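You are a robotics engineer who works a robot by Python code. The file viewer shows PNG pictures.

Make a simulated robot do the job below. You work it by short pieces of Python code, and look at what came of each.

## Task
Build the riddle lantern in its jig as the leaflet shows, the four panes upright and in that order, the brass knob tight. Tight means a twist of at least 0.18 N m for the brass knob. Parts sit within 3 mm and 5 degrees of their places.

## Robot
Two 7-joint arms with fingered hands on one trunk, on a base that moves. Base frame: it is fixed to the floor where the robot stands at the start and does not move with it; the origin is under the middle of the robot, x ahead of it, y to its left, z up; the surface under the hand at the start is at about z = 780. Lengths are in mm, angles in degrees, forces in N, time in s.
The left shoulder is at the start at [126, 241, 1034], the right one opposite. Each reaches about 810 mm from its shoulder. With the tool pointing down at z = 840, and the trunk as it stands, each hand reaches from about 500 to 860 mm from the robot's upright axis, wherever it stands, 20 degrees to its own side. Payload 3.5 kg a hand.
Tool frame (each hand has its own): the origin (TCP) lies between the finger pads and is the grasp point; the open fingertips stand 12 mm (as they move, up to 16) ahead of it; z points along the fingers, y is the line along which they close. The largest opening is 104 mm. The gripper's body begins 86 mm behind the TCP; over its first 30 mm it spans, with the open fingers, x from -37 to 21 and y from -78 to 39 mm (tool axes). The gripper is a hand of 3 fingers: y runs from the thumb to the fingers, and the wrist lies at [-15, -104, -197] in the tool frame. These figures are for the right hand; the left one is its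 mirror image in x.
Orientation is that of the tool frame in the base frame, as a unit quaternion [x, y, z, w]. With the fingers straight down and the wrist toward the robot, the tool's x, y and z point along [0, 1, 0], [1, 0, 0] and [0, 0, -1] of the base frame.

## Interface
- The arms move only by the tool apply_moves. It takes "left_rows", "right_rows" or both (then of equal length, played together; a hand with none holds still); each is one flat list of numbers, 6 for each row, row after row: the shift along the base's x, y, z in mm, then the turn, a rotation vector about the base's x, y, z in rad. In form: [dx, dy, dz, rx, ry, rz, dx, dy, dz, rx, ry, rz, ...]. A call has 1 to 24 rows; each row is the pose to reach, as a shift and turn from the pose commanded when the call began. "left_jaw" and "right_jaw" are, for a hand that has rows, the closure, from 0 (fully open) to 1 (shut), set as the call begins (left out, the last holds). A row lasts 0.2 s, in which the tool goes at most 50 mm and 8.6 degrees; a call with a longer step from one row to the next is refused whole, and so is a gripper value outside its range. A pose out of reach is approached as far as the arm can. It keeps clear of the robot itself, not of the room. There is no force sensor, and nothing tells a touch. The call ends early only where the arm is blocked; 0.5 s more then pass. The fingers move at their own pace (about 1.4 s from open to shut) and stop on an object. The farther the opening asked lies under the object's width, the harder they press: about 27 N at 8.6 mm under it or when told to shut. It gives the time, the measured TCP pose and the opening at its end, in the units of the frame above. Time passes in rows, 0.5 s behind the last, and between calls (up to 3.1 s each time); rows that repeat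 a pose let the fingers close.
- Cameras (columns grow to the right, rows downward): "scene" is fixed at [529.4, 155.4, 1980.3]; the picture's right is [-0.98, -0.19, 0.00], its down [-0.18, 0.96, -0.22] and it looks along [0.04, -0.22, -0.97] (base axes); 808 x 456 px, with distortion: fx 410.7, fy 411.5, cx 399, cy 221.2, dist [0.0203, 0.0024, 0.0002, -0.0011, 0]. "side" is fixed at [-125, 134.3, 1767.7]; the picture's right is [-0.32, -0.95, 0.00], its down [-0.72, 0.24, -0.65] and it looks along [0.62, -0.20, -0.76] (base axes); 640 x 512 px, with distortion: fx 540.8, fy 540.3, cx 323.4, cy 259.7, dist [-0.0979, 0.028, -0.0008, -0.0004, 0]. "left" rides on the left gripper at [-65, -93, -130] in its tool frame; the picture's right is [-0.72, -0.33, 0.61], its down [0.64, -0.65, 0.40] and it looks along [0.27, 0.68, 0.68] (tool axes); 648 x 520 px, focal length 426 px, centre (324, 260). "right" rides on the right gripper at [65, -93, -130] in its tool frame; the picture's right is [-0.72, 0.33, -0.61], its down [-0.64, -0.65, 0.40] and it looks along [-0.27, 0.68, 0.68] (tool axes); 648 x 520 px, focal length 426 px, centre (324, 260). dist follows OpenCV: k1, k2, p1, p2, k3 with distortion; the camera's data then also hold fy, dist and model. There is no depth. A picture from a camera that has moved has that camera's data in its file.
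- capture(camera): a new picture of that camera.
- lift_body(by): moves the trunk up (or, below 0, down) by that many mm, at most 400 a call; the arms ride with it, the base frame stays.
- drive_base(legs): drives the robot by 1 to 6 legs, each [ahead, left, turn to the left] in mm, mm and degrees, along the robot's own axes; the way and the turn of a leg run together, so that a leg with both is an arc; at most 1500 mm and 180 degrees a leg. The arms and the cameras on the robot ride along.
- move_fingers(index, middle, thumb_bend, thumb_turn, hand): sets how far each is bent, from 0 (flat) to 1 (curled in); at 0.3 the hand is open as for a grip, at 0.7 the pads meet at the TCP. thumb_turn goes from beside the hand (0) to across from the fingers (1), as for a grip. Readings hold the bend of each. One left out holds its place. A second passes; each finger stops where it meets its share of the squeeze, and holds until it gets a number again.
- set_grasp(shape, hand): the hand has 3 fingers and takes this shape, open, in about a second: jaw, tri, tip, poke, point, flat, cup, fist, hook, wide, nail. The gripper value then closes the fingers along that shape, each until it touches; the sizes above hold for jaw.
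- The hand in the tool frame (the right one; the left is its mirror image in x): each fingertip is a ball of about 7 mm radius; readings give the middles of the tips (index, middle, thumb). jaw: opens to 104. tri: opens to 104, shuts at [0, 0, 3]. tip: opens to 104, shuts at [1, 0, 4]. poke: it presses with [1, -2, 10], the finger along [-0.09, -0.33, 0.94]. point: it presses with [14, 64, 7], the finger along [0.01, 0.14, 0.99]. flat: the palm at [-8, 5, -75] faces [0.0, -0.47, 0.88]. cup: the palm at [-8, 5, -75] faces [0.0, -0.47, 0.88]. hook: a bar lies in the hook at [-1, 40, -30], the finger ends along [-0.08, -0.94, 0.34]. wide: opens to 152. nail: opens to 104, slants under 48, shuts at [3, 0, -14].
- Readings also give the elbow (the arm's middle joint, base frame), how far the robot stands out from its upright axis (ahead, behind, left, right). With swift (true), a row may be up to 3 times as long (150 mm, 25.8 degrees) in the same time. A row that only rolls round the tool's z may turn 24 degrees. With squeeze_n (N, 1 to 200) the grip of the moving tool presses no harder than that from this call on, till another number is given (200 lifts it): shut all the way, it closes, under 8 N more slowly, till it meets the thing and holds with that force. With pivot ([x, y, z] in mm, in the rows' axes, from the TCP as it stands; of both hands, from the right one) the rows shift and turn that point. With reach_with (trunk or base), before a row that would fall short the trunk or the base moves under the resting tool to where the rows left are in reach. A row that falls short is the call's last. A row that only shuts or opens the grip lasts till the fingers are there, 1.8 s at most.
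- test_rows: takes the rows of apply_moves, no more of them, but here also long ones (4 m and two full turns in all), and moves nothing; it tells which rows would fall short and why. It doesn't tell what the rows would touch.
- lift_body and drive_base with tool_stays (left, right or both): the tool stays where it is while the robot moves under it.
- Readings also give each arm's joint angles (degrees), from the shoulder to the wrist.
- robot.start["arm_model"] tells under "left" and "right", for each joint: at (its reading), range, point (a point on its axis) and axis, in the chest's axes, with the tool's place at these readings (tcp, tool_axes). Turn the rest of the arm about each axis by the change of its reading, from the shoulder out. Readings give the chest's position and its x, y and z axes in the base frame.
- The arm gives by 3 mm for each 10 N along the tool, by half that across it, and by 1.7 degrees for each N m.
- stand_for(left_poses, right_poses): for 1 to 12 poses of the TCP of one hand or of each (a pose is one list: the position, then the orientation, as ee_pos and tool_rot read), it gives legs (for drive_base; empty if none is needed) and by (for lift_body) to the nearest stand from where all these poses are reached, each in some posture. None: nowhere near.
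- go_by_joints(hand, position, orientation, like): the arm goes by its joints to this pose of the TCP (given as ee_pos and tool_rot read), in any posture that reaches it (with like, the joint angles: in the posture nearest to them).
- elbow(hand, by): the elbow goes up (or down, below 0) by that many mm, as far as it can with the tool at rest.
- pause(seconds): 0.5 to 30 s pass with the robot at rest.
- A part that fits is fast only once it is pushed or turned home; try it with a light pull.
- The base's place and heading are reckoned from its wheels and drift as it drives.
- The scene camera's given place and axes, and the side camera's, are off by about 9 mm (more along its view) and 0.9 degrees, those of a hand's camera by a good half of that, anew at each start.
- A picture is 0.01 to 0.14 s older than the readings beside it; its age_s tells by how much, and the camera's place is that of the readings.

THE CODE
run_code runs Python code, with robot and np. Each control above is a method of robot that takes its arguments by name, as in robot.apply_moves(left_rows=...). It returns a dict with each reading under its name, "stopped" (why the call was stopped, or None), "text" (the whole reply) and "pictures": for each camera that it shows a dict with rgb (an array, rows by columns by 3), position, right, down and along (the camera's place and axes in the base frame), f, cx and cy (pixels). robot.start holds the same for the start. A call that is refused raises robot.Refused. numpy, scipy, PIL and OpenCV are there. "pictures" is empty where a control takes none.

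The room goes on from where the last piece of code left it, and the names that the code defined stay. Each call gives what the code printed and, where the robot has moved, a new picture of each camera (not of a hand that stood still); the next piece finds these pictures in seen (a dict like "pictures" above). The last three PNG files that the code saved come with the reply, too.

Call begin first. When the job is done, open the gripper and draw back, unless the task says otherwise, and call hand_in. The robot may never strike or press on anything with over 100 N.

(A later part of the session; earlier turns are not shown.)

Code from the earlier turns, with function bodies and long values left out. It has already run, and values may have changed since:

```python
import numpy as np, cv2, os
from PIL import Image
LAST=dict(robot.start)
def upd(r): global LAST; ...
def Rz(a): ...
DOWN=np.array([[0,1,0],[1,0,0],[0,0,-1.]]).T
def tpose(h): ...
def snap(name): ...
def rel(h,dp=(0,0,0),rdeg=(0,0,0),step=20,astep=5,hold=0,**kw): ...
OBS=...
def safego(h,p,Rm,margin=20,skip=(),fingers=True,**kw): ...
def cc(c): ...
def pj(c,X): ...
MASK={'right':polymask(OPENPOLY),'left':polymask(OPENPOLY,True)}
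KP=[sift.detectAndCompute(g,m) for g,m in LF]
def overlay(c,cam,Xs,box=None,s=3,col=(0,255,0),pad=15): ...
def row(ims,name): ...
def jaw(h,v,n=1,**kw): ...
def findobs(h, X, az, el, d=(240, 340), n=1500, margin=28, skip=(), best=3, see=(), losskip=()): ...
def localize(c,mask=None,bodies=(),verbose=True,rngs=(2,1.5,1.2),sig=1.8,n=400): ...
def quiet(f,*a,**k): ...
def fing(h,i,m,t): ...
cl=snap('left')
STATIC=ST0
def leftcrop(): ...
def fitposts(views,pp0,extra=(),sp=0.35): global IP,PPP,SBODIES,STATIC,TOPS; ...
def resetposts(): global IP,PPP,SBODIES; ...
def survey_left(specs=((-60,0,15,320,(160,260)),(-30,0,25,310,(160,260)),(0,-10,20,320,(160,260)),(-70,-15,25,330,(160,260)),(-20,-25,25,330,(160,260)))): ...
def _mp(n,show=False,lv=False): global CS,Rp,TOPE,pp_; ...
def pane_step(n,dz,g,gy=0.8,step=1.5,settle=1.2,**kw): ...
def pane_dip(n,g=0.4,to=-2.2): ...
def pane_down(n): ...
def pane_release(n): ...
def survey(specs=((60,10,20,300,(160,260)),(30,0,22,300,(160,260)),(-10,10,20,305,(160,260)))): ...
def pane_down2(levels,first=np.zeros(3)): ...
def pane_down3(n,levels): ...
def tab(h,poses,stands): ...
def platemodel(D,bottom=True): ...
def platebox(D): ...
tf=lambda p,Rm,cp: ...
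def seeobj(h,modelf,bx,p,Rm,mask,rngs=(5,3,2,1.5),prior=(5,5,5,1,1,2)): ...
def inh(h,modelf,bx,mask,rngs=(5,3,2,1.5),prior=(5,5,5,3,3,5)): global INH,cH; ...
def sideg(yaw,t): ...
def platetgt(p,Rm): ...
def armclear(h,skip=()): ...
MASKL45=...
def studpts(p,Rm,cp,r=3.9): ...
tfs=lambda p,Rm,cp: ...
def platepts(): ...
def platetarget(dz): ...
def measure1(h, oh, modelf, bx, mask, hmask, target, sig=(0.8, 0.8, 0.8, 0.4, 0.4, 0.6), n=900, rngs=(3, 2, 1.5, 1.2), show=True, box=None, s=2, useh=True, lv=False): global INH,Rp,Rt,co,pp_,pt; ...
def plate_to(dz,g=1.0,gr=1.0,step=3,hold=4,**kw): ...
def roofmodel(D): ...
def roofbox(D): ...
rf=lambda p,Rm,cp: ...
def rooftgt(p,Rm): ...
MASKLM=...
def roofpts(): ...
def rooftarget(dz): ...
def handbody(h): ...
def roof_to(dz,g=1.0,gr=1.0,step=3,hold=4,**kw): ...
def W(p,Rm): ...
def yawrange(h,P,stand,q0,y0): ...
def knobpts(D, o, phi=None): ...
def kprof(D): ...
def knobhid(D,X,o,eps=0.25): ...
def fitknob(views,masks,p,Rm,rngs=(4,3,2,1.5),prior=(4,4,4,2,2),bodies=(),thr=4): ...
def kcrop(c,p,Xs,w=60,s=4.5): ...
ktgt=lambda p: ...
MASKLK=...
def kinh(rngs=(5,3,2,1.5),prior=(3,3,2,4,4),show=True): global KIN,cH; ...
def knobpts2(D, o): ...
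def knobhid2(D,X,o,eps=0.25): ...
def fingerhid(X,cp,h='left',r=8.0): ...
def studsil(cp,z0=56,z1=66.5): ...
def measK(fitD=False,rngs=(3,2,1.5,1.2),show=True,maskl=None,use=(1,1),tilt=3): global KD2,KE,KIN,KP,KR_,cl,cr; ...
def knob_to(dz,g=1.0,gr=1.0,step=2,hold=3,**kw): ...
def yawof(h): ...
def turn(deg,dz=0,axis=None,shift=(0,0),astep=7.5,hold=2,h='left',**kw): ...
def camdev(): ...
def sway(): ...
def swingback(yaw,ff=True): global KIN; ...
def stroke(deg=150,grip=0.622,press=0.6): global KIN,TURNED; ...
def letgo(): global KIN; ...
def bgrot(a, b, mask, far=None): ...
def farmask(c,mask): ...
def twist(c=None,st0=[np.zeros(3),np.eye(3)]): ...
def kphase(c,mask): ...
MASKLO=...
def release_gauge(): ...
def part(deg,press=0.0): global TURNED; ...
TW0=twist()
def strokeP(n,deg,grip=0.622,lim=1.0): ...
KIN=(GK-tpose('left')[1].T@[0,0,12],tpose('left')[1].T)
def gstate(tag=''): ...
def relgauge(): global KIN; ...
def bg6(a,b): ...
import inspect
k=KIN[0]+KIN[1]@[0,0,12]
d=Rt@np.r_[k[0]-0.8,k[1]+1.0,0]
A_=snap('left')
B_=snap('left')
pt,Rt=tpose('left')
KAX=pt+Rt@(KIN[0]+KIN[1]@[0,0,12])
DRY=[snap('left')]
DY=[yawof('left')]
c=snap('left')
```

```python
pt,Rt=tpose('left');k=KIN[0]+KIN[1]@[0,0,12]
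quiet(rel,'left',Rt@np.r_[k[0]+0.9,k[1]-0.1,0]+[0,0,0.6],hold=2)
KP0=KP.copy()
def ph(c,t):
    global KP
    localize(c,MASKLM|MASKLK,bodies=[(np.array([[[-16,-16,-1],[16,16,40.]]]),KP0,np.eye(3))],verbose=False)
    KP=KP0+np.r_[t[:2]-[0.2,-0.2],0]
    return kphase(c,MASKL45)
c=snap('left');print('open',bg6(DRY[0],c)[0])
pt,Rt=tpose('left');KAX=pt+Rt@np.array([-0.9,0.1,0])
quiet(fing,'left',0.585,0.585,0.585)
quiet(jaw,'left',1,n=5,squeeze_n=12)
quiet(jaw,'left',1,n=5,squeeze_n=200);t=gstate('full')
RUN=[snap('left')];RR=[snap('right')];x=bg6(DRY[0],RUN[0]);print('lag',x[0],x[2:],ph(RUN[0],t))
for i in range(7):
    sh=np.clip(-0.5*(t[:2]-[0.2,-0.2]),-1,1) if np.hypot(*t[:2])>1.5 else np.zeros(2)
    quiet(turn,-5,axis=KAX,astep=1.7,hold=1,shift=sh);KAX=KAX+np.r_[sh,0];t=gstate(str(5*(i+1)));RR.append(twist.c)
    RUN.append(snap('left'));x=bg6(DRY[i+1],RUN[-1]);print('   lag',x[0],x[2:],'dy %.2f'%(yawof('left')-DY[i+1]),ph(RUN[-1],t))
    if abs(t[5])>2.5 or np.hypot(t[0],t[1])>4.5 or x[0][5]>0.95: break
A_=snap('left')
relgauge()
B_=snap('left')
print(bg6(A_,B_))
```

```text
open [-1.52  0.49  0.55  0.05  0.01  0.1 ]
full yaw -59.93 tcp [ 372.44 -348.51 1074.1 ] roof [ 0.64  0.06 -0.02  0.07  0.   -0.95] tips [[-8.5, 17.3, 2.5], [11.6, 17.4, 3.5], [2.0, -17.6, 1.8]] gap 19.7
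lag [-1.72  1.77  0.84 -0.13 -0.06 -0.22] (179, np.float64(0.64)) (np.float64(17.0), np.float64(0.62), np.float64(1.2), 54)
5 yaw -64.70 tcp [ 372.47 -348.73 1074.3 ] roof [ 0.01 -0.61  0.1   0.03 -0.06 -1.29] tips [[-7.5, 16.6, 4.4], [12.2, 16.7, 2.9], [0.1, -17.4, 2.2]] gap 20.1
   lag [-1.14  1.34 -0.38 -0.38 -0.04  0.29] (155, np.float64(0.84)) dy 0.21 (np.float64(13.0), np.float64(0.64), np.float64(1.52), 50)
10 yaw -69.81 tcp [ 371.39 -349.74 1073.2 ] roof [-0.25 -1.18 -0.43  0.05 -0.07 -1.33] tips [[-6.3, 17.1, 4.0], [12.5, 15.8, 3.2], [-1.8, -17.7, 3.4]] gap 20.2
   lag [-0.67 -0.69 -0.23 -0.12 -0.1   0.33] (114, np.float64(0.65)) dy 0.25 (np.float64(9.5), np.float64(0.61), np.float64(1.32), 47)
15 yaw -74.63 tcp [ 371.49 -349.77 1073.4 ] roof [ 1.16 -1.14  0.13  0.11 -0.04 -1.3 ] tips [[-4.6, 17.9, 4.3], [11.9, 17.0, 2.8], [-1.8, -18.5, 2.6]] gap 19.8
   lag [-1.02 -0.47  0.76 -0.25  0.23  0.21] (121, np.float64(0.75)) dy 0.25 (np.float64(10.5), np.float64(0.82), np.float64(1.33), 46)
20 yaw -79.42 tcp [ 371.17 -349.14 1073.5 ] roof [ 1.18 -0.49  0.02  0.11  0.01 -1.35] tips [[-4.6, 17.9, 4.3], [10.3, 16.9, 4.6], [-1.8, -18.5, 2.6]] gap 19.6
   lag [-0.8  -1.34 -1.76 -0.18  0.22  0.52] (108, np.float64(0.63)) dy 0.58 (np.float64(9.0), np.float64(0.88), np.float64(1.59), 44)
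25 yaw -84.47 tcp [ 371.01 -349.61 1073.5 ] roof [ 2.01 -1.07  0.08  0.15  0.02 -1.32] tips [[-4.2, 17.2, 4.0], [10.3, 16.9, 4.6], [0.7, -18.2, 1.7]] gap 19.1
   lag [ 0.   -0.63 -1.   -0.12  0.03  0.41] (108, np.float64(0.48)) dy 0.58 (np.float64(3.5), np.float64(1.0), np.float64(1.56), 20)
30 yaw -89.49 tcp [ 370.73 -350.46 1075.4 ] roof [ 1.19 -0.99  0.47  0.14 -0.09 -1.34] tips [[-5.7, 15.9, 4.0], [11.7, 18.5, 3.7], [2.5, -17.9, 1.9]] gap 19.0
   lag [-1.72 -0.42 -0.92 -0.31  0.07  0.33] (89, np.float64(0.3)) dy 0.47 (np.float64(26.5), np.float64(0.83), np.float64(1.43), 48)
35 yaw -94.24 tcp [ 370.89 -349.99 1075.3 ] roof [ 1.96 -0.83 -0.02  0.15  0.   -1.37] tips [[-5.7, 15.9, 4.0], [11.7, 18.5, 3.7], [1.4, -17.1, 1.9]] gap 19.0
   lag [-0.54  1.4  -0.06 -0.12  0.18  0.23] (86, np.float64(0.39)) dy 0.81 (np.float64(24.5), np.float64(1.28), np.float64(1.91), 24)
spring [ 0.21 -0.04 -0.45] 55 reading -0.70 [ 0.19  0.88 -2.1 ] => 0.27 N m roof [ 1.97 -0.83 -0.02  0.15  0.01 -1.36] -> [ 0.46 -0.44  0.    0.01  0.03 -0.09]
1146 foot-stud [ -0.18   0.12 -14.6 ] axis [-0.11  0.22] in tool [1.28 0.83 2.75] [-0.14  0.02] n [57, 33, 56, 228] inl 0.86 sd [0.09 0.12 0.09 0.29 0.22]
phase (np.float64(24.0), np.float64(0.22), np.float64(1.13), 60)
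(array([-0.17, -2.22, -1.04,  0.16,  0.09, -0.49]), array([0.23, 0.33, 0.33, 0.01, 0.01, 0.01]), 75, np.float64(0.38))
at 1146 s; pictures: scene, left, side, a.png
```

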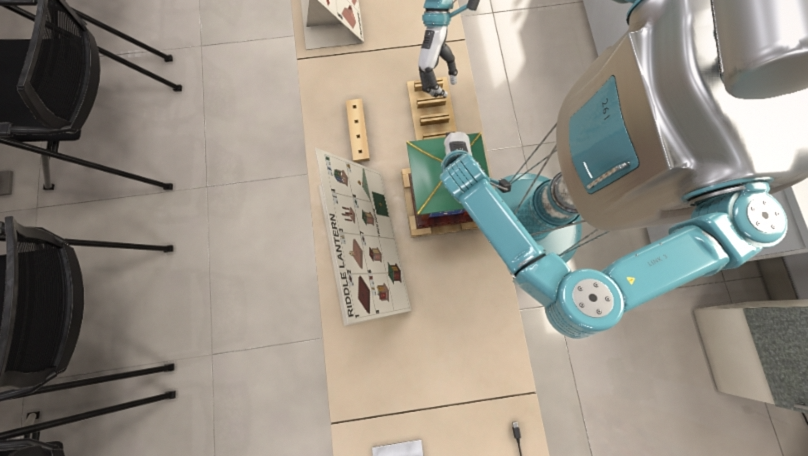

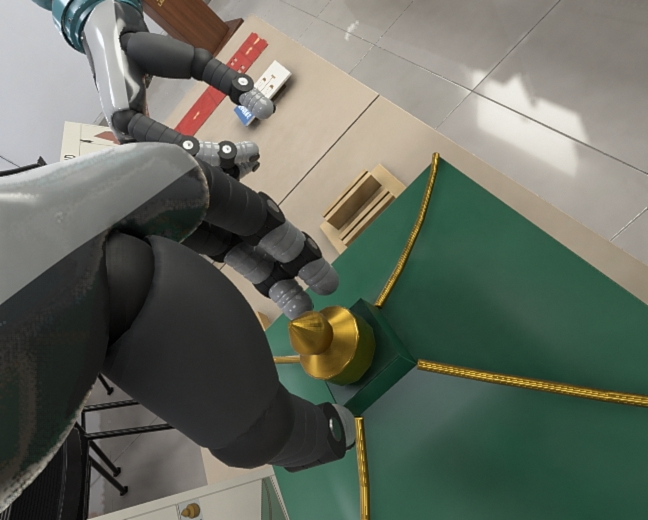

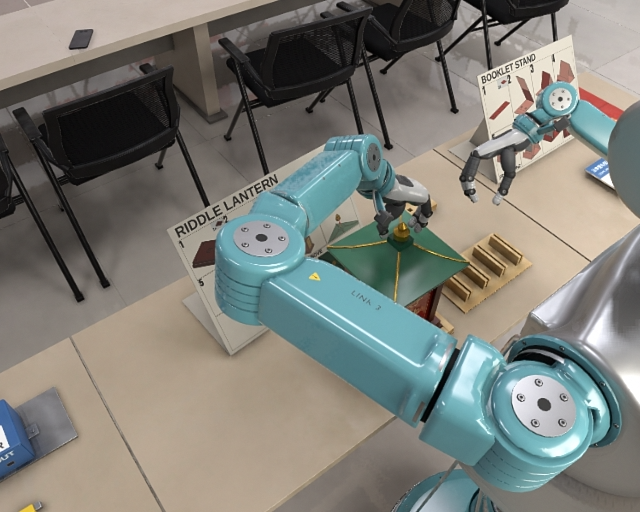

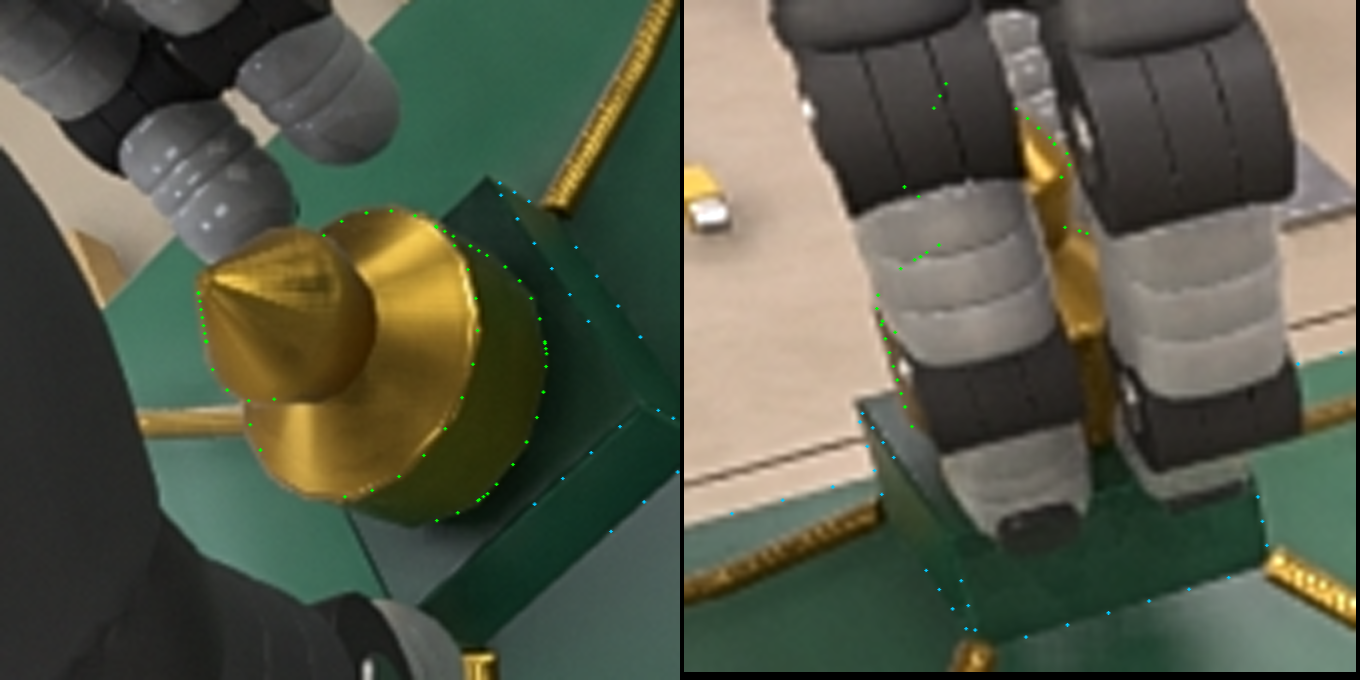

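```python
pt,Rt=tpose('left');KAX=pt+Rt@(KIN[0]+KIN[1]@[0,0,12]);print(KAX,pt,yawof('left'))
quiet(turn,35+3,axis=KAX,astep=6,hold=1)
quiet(turn,-3,axis=KAX,astep=1.7,hold=3)
measK(maskl=MASKL45,tilt=0.5,rngs=(4,3,2,1.5,1.2),show=True);print('phase',kphase(cl,MASKLO),yawof('left'))
```

```text
[ 372.28 -350.06 1070.45] [ 371.08 -349.11 1073.2 ] -94.93253349410213
1148 foot-stud [ -0.28   0.38 -14.33] axis [-0.03 -0.9 ] in tool [1.27 1.52 2.68] [-0.5   1.01] n [60, 59, 70, 222] inl 0.86 sd [0.09 0.1  0.08 0.26 0.21]
phase (np.float64(25.0), np.float64(0.23), np.float64(1.27), 60) -60.08171548760523
at 1149 s; pictures: scene, left, side, a.png
```

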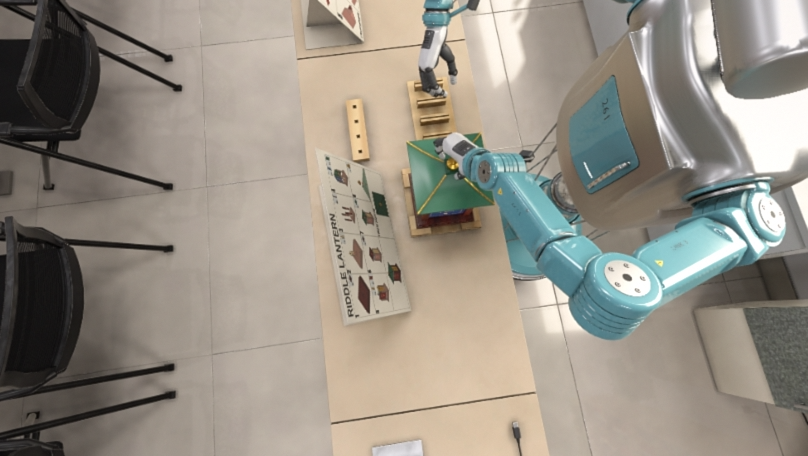

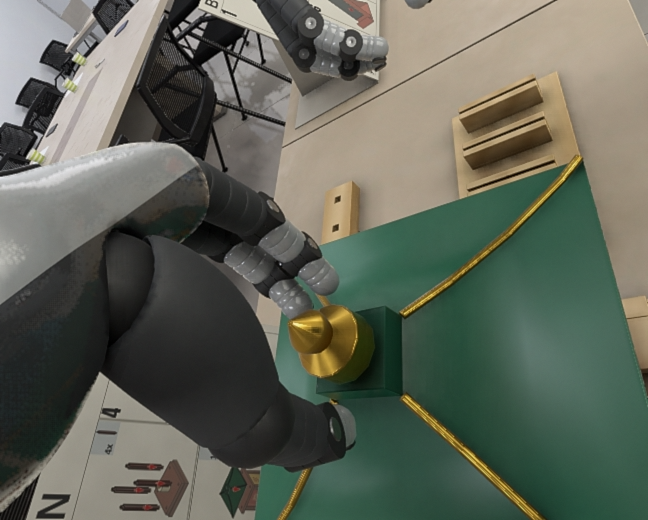

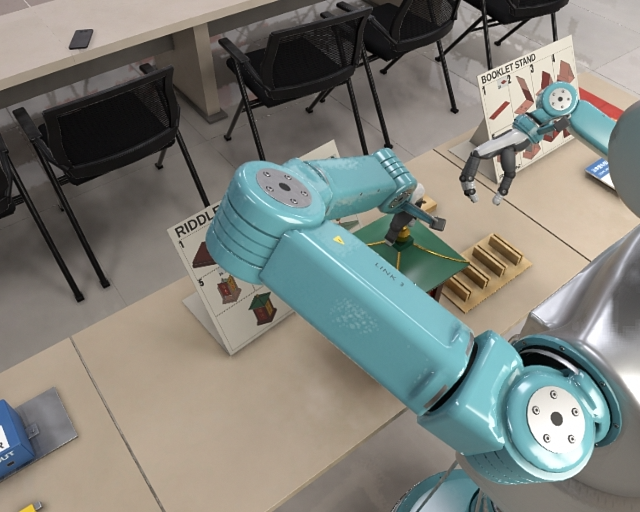

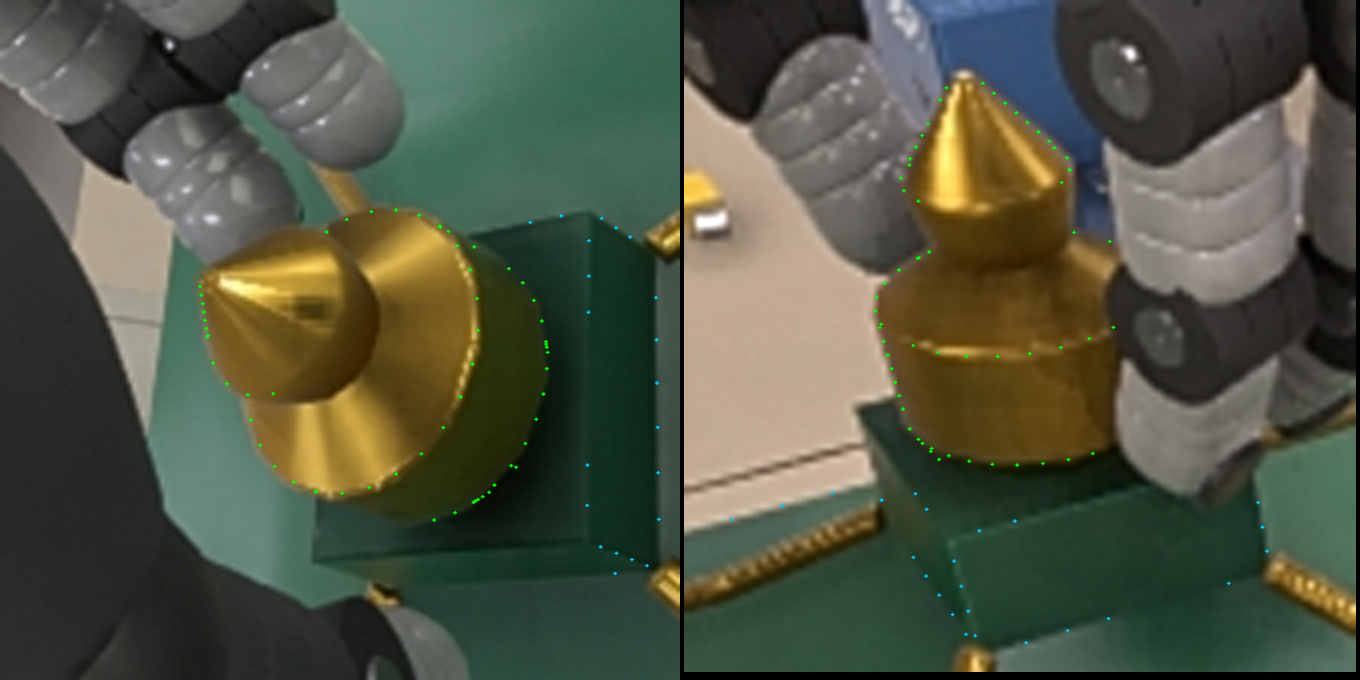

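```python
print(LAST['left_bend'],LAST['left_fingertips'])
upd(robot.move_fingers(index=0.52,middle=0.52,thumb_bend=0.52,thumb_turn=1.0,hand='left'));print(LAST['left_bend'],LAST['left_fingertips'])
pt,Rt=tpose('left');k=KIN[0]+KIN[1]@[0,0,12]
quiet(rel,'left',Rt@np.r_[k[0]+0.9,k[1]-0.1,0]+[0,0,-0.6],hold=2)
KP0=KP.copy()
c=snap('left');print('open',bg6(DRY[0],c)[0])
pt,Rt=tpose('left');KAX=pt+Rt@np.array([-0.9,0.1,0])
quiet(fing,'left',0.585,0.585,0.585)
quiet(jaw,'left',1,n=5,squeeze_n=12)
quiet(jaw,'left',1,n=5,squeeze_n=200);t=gstate('full')
RUN2=[snap('left')];x=bg6(DRY[0],RUN2[0]);print('lag',x[0],x[2:],ph(RUN2[0],t))
for i in range(6):
    sh=np.clip(-0.5*(t[:2]-[0.2,-0.2]),-1,1) if np.hypot(*t[:2])>2 else np.zeros(2)
    quiet(turn,-5,axis=KAX,astep=1.7,hold=1,shift=sh);KAX=KAX+np.r_[sh,0];t=gstate(str(5*(i+1)))
    RUN2.append(snap('left'));x=bg6(DRY[i+1],RUN2[-1]);print('   lag',x[0],x[2:],'dy %.2f'%(yawof('left')-DY[i+1]),ph(RUN2[-1],t))
    if abs(t[5])>2.5 or np.hypot(t[0],t[1])>4.5 or x[0][5]>0.85: break
A2=snap('left')
relgauge()
B2=snap('left')
print(bg6(A2,B2))
```

```text
[0.52, 0.52, 0.52, 1.0] [[-6.2, 31.4, 4.5], [10.8, 29.8, 3.9], [13.7, -29.2, 0.3]]
[0.52, 0.52, 0.53, 1.0] [[-6.2, 31.4, 4.5], [10.8, 29.8, 3.9], [0.0, -30.6, 2.4]]
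open [ 0.05 -1.1  -1.17 -0.05  0.02 -0.27]
full yaw -60.08 tcp [ 372.31 -350.47 1072.3 ] roof [ 0.21 -1.85 -0.05  0.03 -0.06 -0.08] tips [[-7.1, 17.3, 4.0], [10.0, 15.2, 2.7], [-0.6, -18.2, 2.7]] gap 19.1
lag [ 0.01 -0.04 -0.82 -0.1   0.06 -0.26] (179, np.float64(0.82)) (np.float64(20.0), np.float64(0.68), np.float64(1.33), 47)
5 yaw -64.91 tcp [ 372.88 -350.34 1072.6 ] roof [-0.37 -2.16 -0.    0.01 -0.09 -0.58] tips [[-7.1, 17.3, 4.0], [11.7, 14.2, 3.8], [-1.9, -17.0, 2.7]] gap 17.6
   lag [ 0.36 -0.38 -1.17 -0.13  0.11  0.12] (155, np.float64(0.94)) dy 0.00 (np.float64(18.5), np.float64(0.74), np.float64(1.47), 40)
10 yaw -69.55 tcp [ 374.43 -348.86 1073.3 ] roof [-1.27 -1.41  0.05 -0.   -0.12 -1.17] tips [[-8.3, 17.9, 5.1], [11.1, 13.5, 3.6], [-2.7, -17.8, 3.2]] gap 17.0
   lag [ 0.41  0.57  0.18 -0.24  0.03  0.45] (116, np.float64(0.83)) dy 0.51 (np.float64(20.5), np.float64(1.08), np.float64(1.61), 33)
15 yaw -74.41 tcp [ 374.11 -349.18 1073.4 ] roof [-2.07 -1.77  0.26 -0.02 -0.13 -1.31] tips [[-6.8, 18.7, 4.8], [11.3, 12.8, 3.1], [-3.9, -18.0, 2.9]] gap 16.9
   lag [ 0.09  1.01  0.17 -0.37  0.08  0.54] (114, np.float64(0.57)) dy 0.47 (np.float64(22.5), np.float64(1.31), np.float64(1.73), 44)
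20 yaw -79.06 tcp [ 375.28 -349.15 1074.1 ] roof [-1.22 -1.34  0.07 -0.   -0.13 -1.38] tips [[-7.0, 19.2, 3.9], [11.3, 12.8, 3.1], [-3.0, -16.7, 2.5]] gap 17.2
   lag [ 1.5   0.22 -1.71 -0.25  0.03  0.9 ] (108, np.float64(0.69)) dy 0.94 (np.float64(15.5), np.float64(1.18), np.float64(1.49), 35)
spring [ 0.05  0.37 -0.77] 37 reading -0.94 [-0.47  0.16  0.4 ] => 0.45 N m roof [-1.34 -1.16  0.12 -0.02 -0.14 -1.36] -> [ 0.35 -0.28 -0.07  0.02  0.01 -0.44]
1161 foot-stud [ -0.25   0.42 -14.42] axis [-0.13 -0.6 ] in tool [-2.64  0.32  2.07] [-0.37  0.9 ] n [67, 48, 59, 229] inl 0.78 sd [0.08 0.1  0.08 0.26 0.22]
phase (np.float64(22.5), np.float64(0.13), np.float64(1.1), 60)
(array([-2.11,  1.84,  3.71,  0.27,  0.24, -0.85]), array([0.13, 0.3 , 0.28, 0.01, 0.01, 0.01]), 90, np.float64(0.55))
at 1161 s; pictures: scene, left, side, a.png
```

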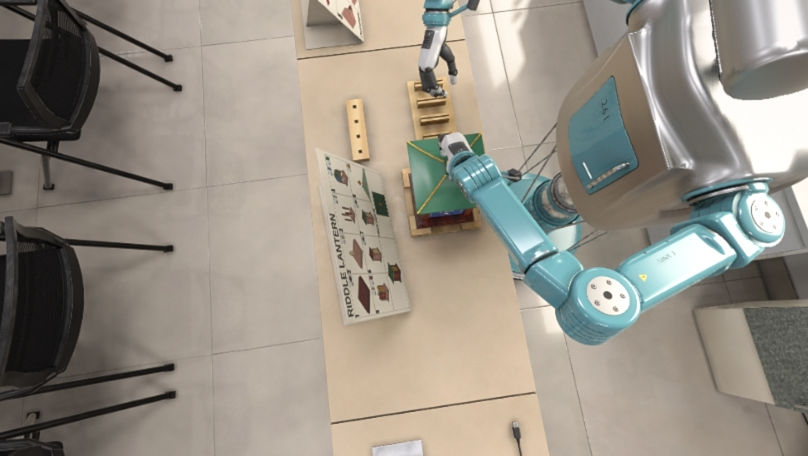

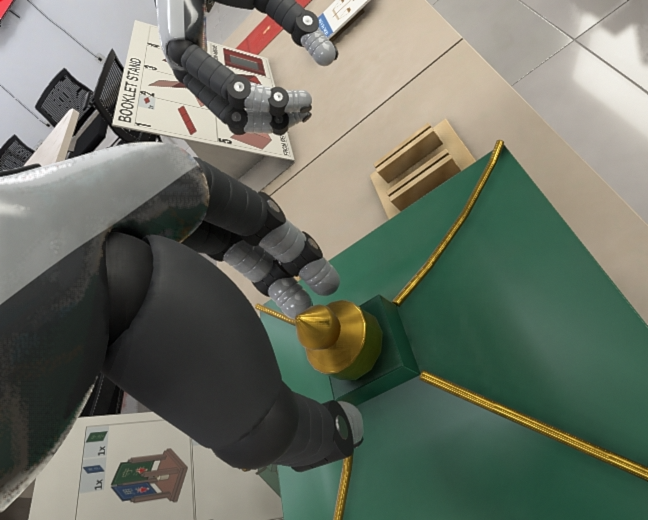

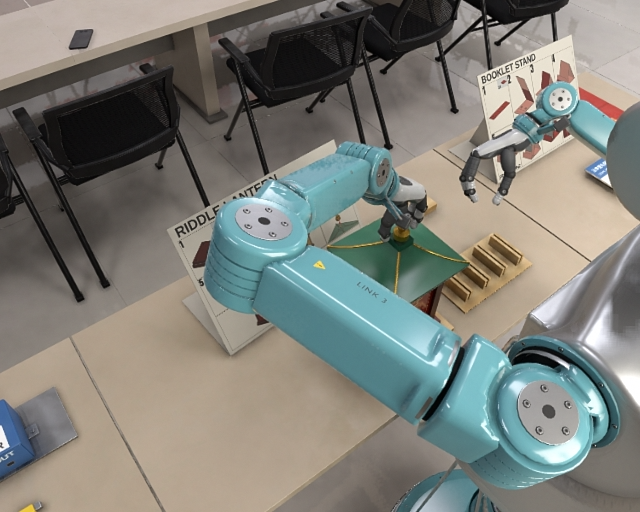

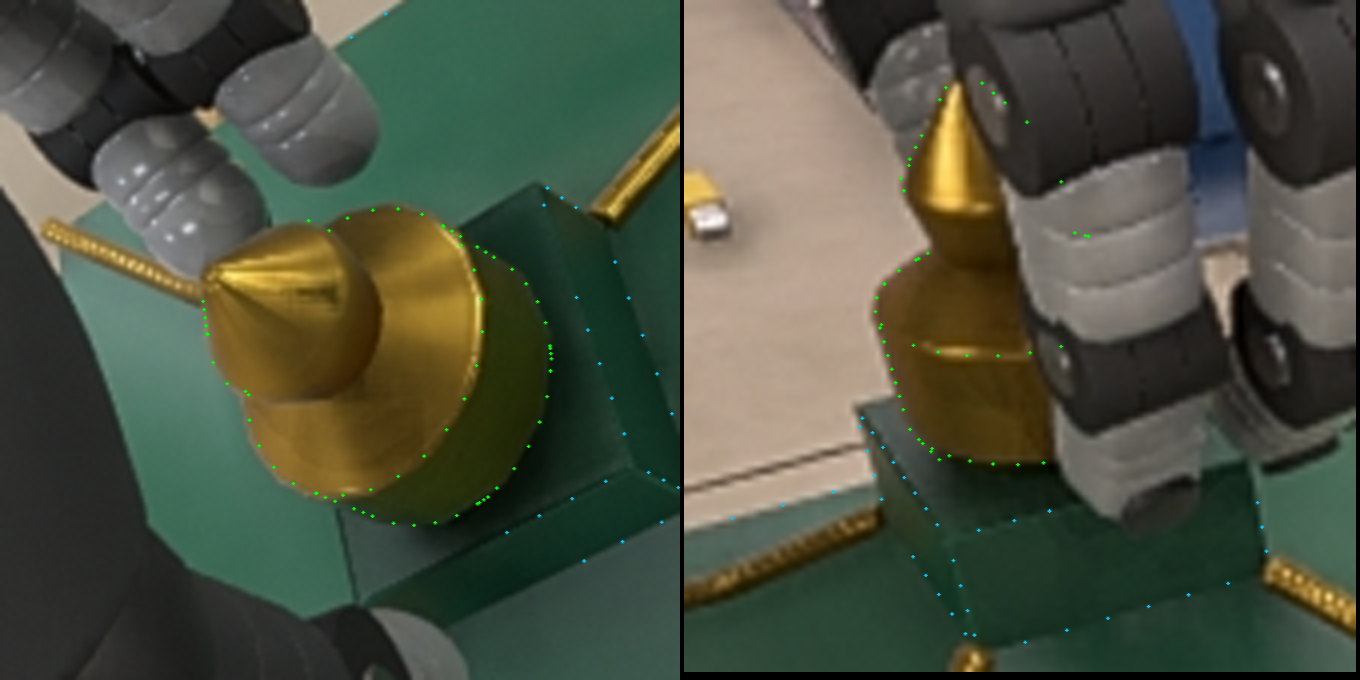

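```python
quiet(rel,'left',(0,0,45),step=10,hold=1)
quiet(rel,'left',(0,0,55),step=20,hold=1)
quiet(jaw,'left',0,n=3)
print(tpose('left')[0],yawof('left'),'roof',twist()-TW0)
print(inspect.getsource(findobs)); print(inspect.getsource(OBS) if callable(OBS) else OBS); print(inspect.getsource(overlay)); print(list(STATIC.keys()))
row([Image.fromarray(twist.c['rgb'])] if False else [twist.c['rgb']],'b.png')
```

```text
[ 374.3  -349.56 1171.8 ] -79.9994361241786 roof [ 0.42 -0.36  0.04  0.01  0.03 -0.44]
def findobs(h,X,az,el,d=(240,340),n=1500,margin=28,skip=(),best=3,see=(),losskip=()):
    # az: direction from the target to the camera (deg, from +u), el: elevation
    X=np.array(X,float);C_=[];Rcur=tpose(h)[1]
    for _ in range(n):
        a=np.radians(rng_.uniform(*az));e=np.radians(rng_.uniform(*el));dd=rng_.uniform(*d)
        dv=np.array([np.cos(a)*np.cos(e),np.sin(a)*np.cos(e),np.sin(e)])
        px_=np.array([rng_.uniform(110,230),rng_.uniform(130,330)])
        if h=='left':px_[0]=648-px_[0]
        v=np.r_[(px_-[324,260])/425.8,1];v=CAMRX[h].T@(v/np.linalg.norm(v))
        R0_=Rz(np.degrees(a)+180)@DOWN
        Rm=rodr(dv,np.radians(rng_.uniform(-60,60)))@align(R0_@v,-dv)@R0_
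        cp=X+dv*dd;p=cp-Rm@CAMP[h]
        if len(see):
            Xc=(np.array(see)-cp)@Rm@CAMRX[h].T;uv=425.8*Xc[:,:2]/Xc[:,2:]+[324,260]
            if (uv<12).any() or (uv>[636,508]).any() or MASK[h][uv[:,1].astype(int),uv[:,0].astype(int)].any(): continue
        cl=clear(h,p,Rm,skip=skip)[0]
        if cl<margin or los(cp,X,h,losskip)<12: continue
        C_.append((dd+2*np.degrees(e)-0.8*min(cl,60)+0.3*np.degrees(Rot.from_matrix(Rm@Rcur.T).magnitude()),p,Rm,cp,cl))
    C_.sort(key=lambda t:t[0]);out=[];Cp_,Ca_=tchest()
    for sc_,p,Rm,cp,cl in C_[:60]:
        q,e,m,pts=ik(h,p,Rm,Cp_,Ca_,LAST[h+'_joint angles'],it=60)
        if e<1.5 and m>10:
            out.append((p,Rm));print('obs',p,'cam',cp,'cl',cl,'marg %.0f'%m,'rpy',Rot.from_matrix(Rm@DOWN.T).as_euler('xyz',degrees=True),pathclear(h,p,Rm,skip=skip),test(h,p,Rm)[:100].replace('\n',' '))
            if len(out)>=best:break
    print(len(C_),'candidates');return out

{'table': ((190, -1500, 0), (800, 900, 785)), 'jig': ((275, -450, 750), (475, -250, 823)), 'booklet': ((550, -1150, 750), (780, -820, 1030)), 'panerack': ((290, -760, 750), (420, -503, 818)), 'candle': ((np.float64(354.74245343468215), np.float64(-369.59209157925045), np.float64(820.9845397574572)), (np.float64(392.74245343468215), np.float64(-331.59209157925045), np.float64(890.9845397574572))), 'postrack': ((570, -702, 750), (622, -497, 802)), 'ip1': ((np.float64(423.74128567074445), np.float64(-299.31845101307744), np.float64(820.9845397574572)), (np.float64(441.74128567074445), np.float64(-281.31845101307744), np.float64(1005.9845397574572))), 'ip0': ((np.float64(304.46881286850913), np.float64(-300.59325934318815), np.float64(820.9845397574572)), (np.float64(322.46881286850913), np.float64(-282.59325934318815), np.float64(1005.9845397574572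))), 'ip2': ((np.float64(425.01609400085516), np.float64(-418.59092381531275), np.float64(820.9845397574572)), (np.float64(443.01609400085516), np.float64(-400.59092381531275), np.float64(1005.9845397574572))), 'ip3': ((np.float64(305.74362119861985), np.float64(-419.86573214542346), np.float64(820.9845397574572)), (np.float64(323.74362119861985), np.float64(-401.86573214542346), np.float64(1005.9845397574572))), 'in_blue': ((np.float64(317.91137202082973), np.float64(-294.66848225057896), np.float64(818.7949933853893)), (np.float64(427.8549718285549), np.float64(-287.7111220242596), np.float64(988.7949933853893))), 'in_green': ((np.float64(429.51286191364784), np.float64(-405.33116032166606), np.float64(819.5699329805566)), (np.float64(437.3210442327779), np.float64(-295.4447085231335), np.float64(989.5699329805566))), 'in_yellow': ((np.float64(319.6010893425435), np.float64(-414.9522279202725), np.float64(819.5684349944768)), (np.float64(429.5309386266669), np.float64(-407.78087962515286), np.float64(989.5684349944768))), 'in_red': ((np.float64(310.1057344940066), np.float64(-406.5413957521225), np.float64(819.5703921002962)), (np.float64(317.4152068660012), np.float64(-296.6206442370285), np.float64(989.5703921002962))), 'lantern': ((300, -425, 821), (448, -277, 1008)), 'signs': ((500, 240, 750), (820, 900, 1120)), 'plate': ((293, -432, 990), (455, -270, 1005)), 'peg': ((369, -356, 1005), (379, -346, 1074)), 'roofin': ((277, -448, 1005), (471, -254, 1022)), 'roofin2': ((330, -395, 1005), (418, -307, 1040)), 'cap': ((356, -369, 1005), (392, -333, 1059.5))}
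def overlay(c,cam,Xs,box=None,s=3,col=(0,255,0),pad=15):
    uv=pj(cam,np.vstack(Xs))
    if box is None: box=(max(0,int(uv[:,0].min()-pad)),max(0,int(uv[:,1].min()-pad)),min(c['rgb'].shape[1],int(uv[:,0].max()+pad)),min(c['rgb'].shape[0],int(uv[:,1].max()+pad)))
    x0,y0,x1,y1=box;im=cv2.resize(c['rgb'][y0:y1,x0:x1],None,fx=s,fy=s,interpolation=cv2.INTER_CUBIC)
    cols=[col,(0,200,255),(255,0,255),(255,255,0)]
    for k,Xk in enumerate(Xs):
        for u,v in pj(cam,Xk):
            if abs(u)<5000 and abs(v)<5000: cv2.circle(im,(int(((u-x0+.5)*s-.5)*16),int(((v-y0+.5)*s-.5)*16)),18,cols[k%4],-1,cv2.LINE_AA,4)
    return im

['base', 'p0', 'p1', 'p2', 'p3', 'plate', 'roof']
at 1169 s; pictures: scene, left, side, b.png
```

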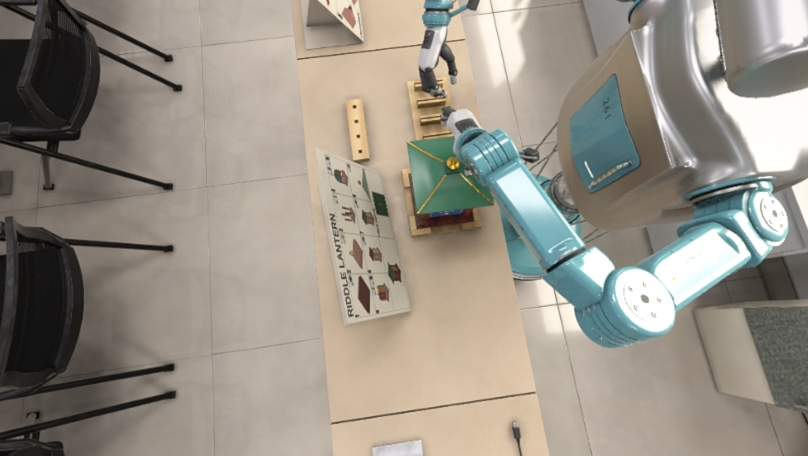

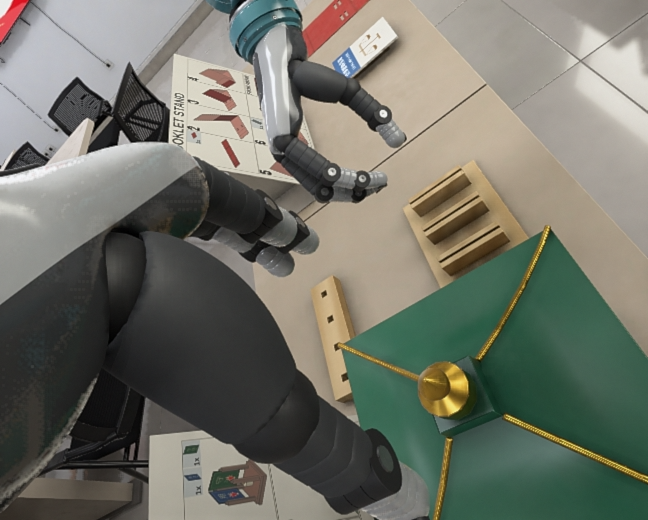

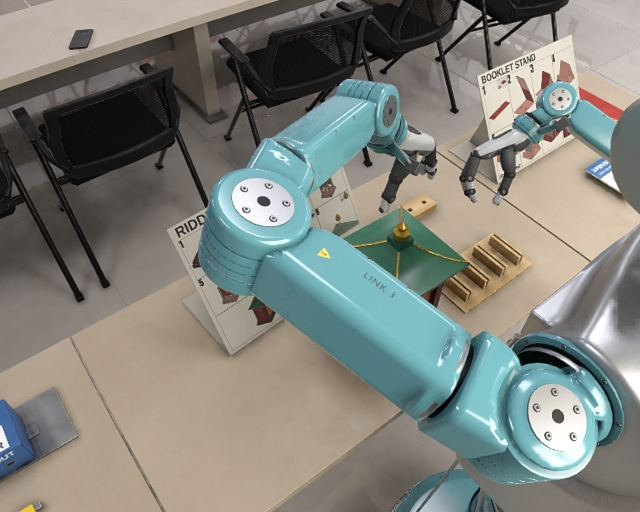

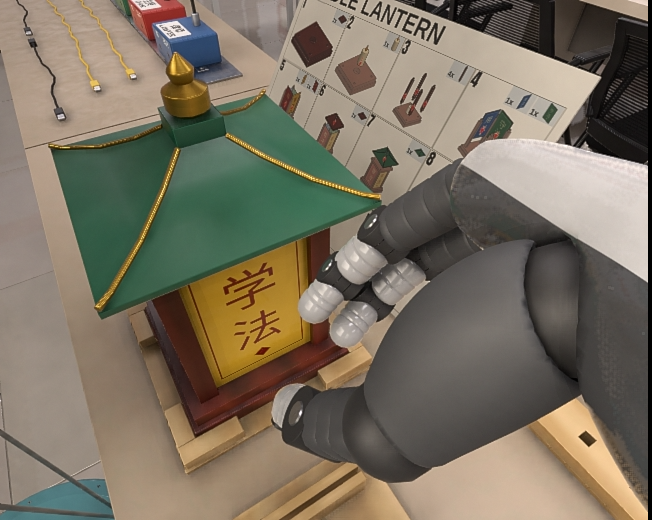

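```python
OBS['knob']=((358,-367,1059),(390,-335,1099))
ok=safego('left',np.array([400,-120,1190.]),Rz(-35)@DOWN,margin=30)
print(ok,tpose('left')[0],yawof('left'))
if ok:
    C8=[(374+a*75,-351+b*75,z) for a in (-1,1) for b in (-1,1) for z in (822,1000)]
    cand=findobs('left',(374,-351,915),(110,140),(8,30),d=(330,420),n=2500,margin=40,best=3,see=C8,losskip=('lantern','jig','candle','plate','roofin','roofin2','ip0','ip1','ip2','ip3','in_blue','in_red','in_green','in_yellow'))
```

```text
True [ 400.99 -119.14 1192.1 ] -34.86043389211756
obs [ 281.43 -170.79  899.88] cam [ 139.95 -101.32  970.11] cl 67.2 marg 36 rpy [-27.82 -33.36 -24.99] (np.float64(53.6), 'roofin') every row is in reach left fingertips at the last pose, as now bent (base frame): [[370.0, -84.0, 93
obs [ 262.9  -191.84  890.59] cam [ 134.03 -122.87  982.29] cl 54.7 marg 34 rpy [-41.9  -23.4  -12.91] (np.float64(46.4), 'roofin') every row is in reach left fingertips at the last pose, as now bent (base frame): [[365.0, -99.0, 91
obs [ 316.16 -159.49  903.45] cam [196.44 -62.27 980.84] cl 69.4 marg 32 rpy [-30.73 -30.61 -35.15] (np.float64(55.1), 'roofin') every row is in reach left fingertips at the last pose, as now bent (base frame): [[398.0, -70.0, 93
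310 candidates
at 1171 s; pictures: scene, left, side
```

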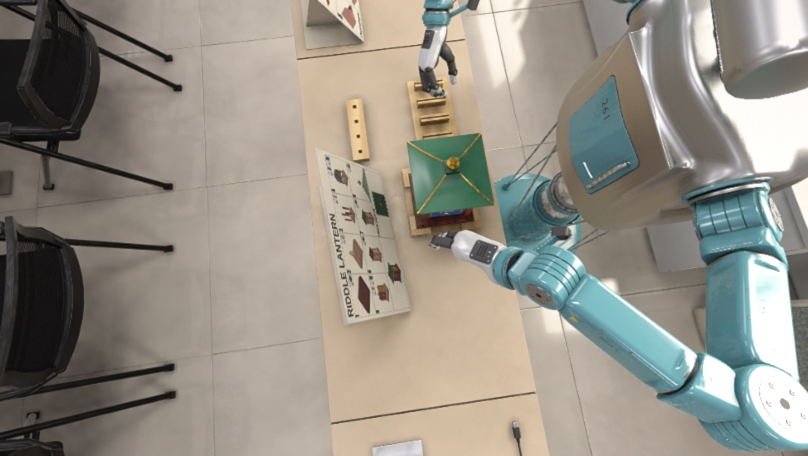

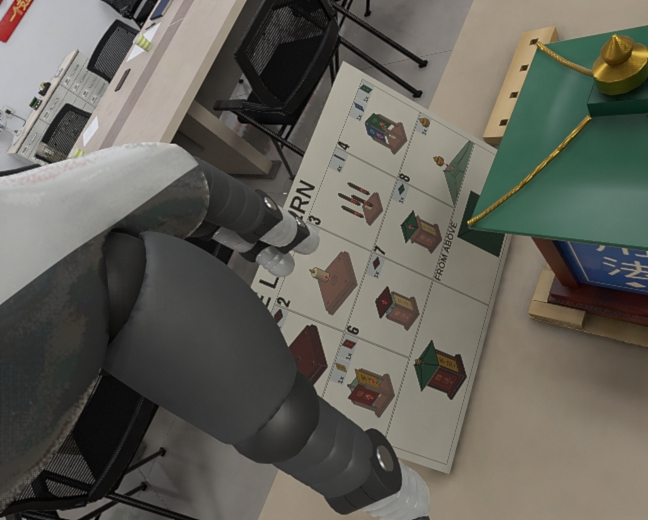

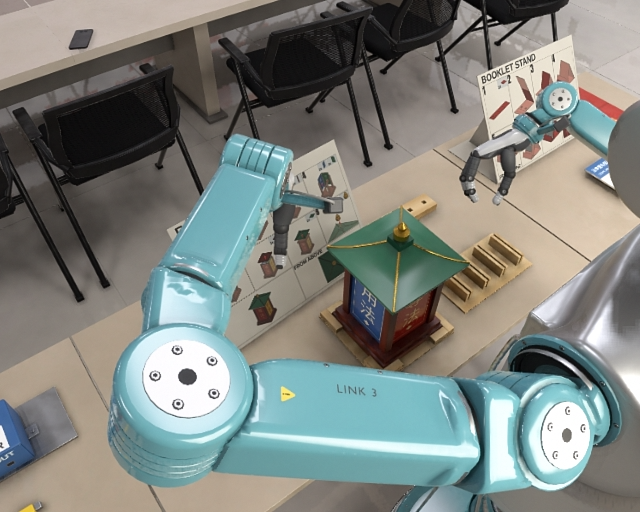

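```python
p,Rm=cand[0]
ok=safego('left',p+[0,60,150],Rm,margin=45)
ok=ok and safego('left',p+[0,15,0],Rm,margin=45)
print(ok,tpose('left')[0])
if ok:
    c=snap('left');quiet(localize,c,MASK['left'])
    X=[v[0] for v in STATIC.values()]
    im=overlay(c,cc(c),[np.vstack(X)[::4]],s=3)
    uv=pj(cc(c),np.vstack(X));b=(max(0,int(uv[:,0].min()-15)),max(0,int(uv[:,1].min()-15)),min(648,int(uv[:,0].max()+15)),min(520,int(uv[:,1].max()+15)))
    raw=cv2.resize(c['rgb'][b[1]:b[3],b[0]:b[2]],None,fx=3,fy=3,interpolation=cv2.INTER_CUBIC)
    raw=(255*(raw/255.)**0.7).astype(np.uint8)
    row([raw],'a.png');row([im],'b.png')
```

```text
residual left [-1.97  1.43  1.08] [-0.08 -0.22  0.17]
True [ 283.4  -157.22  898.8 ]
at 1176 s; pictures: scene, left, side, a.png, b.png
```

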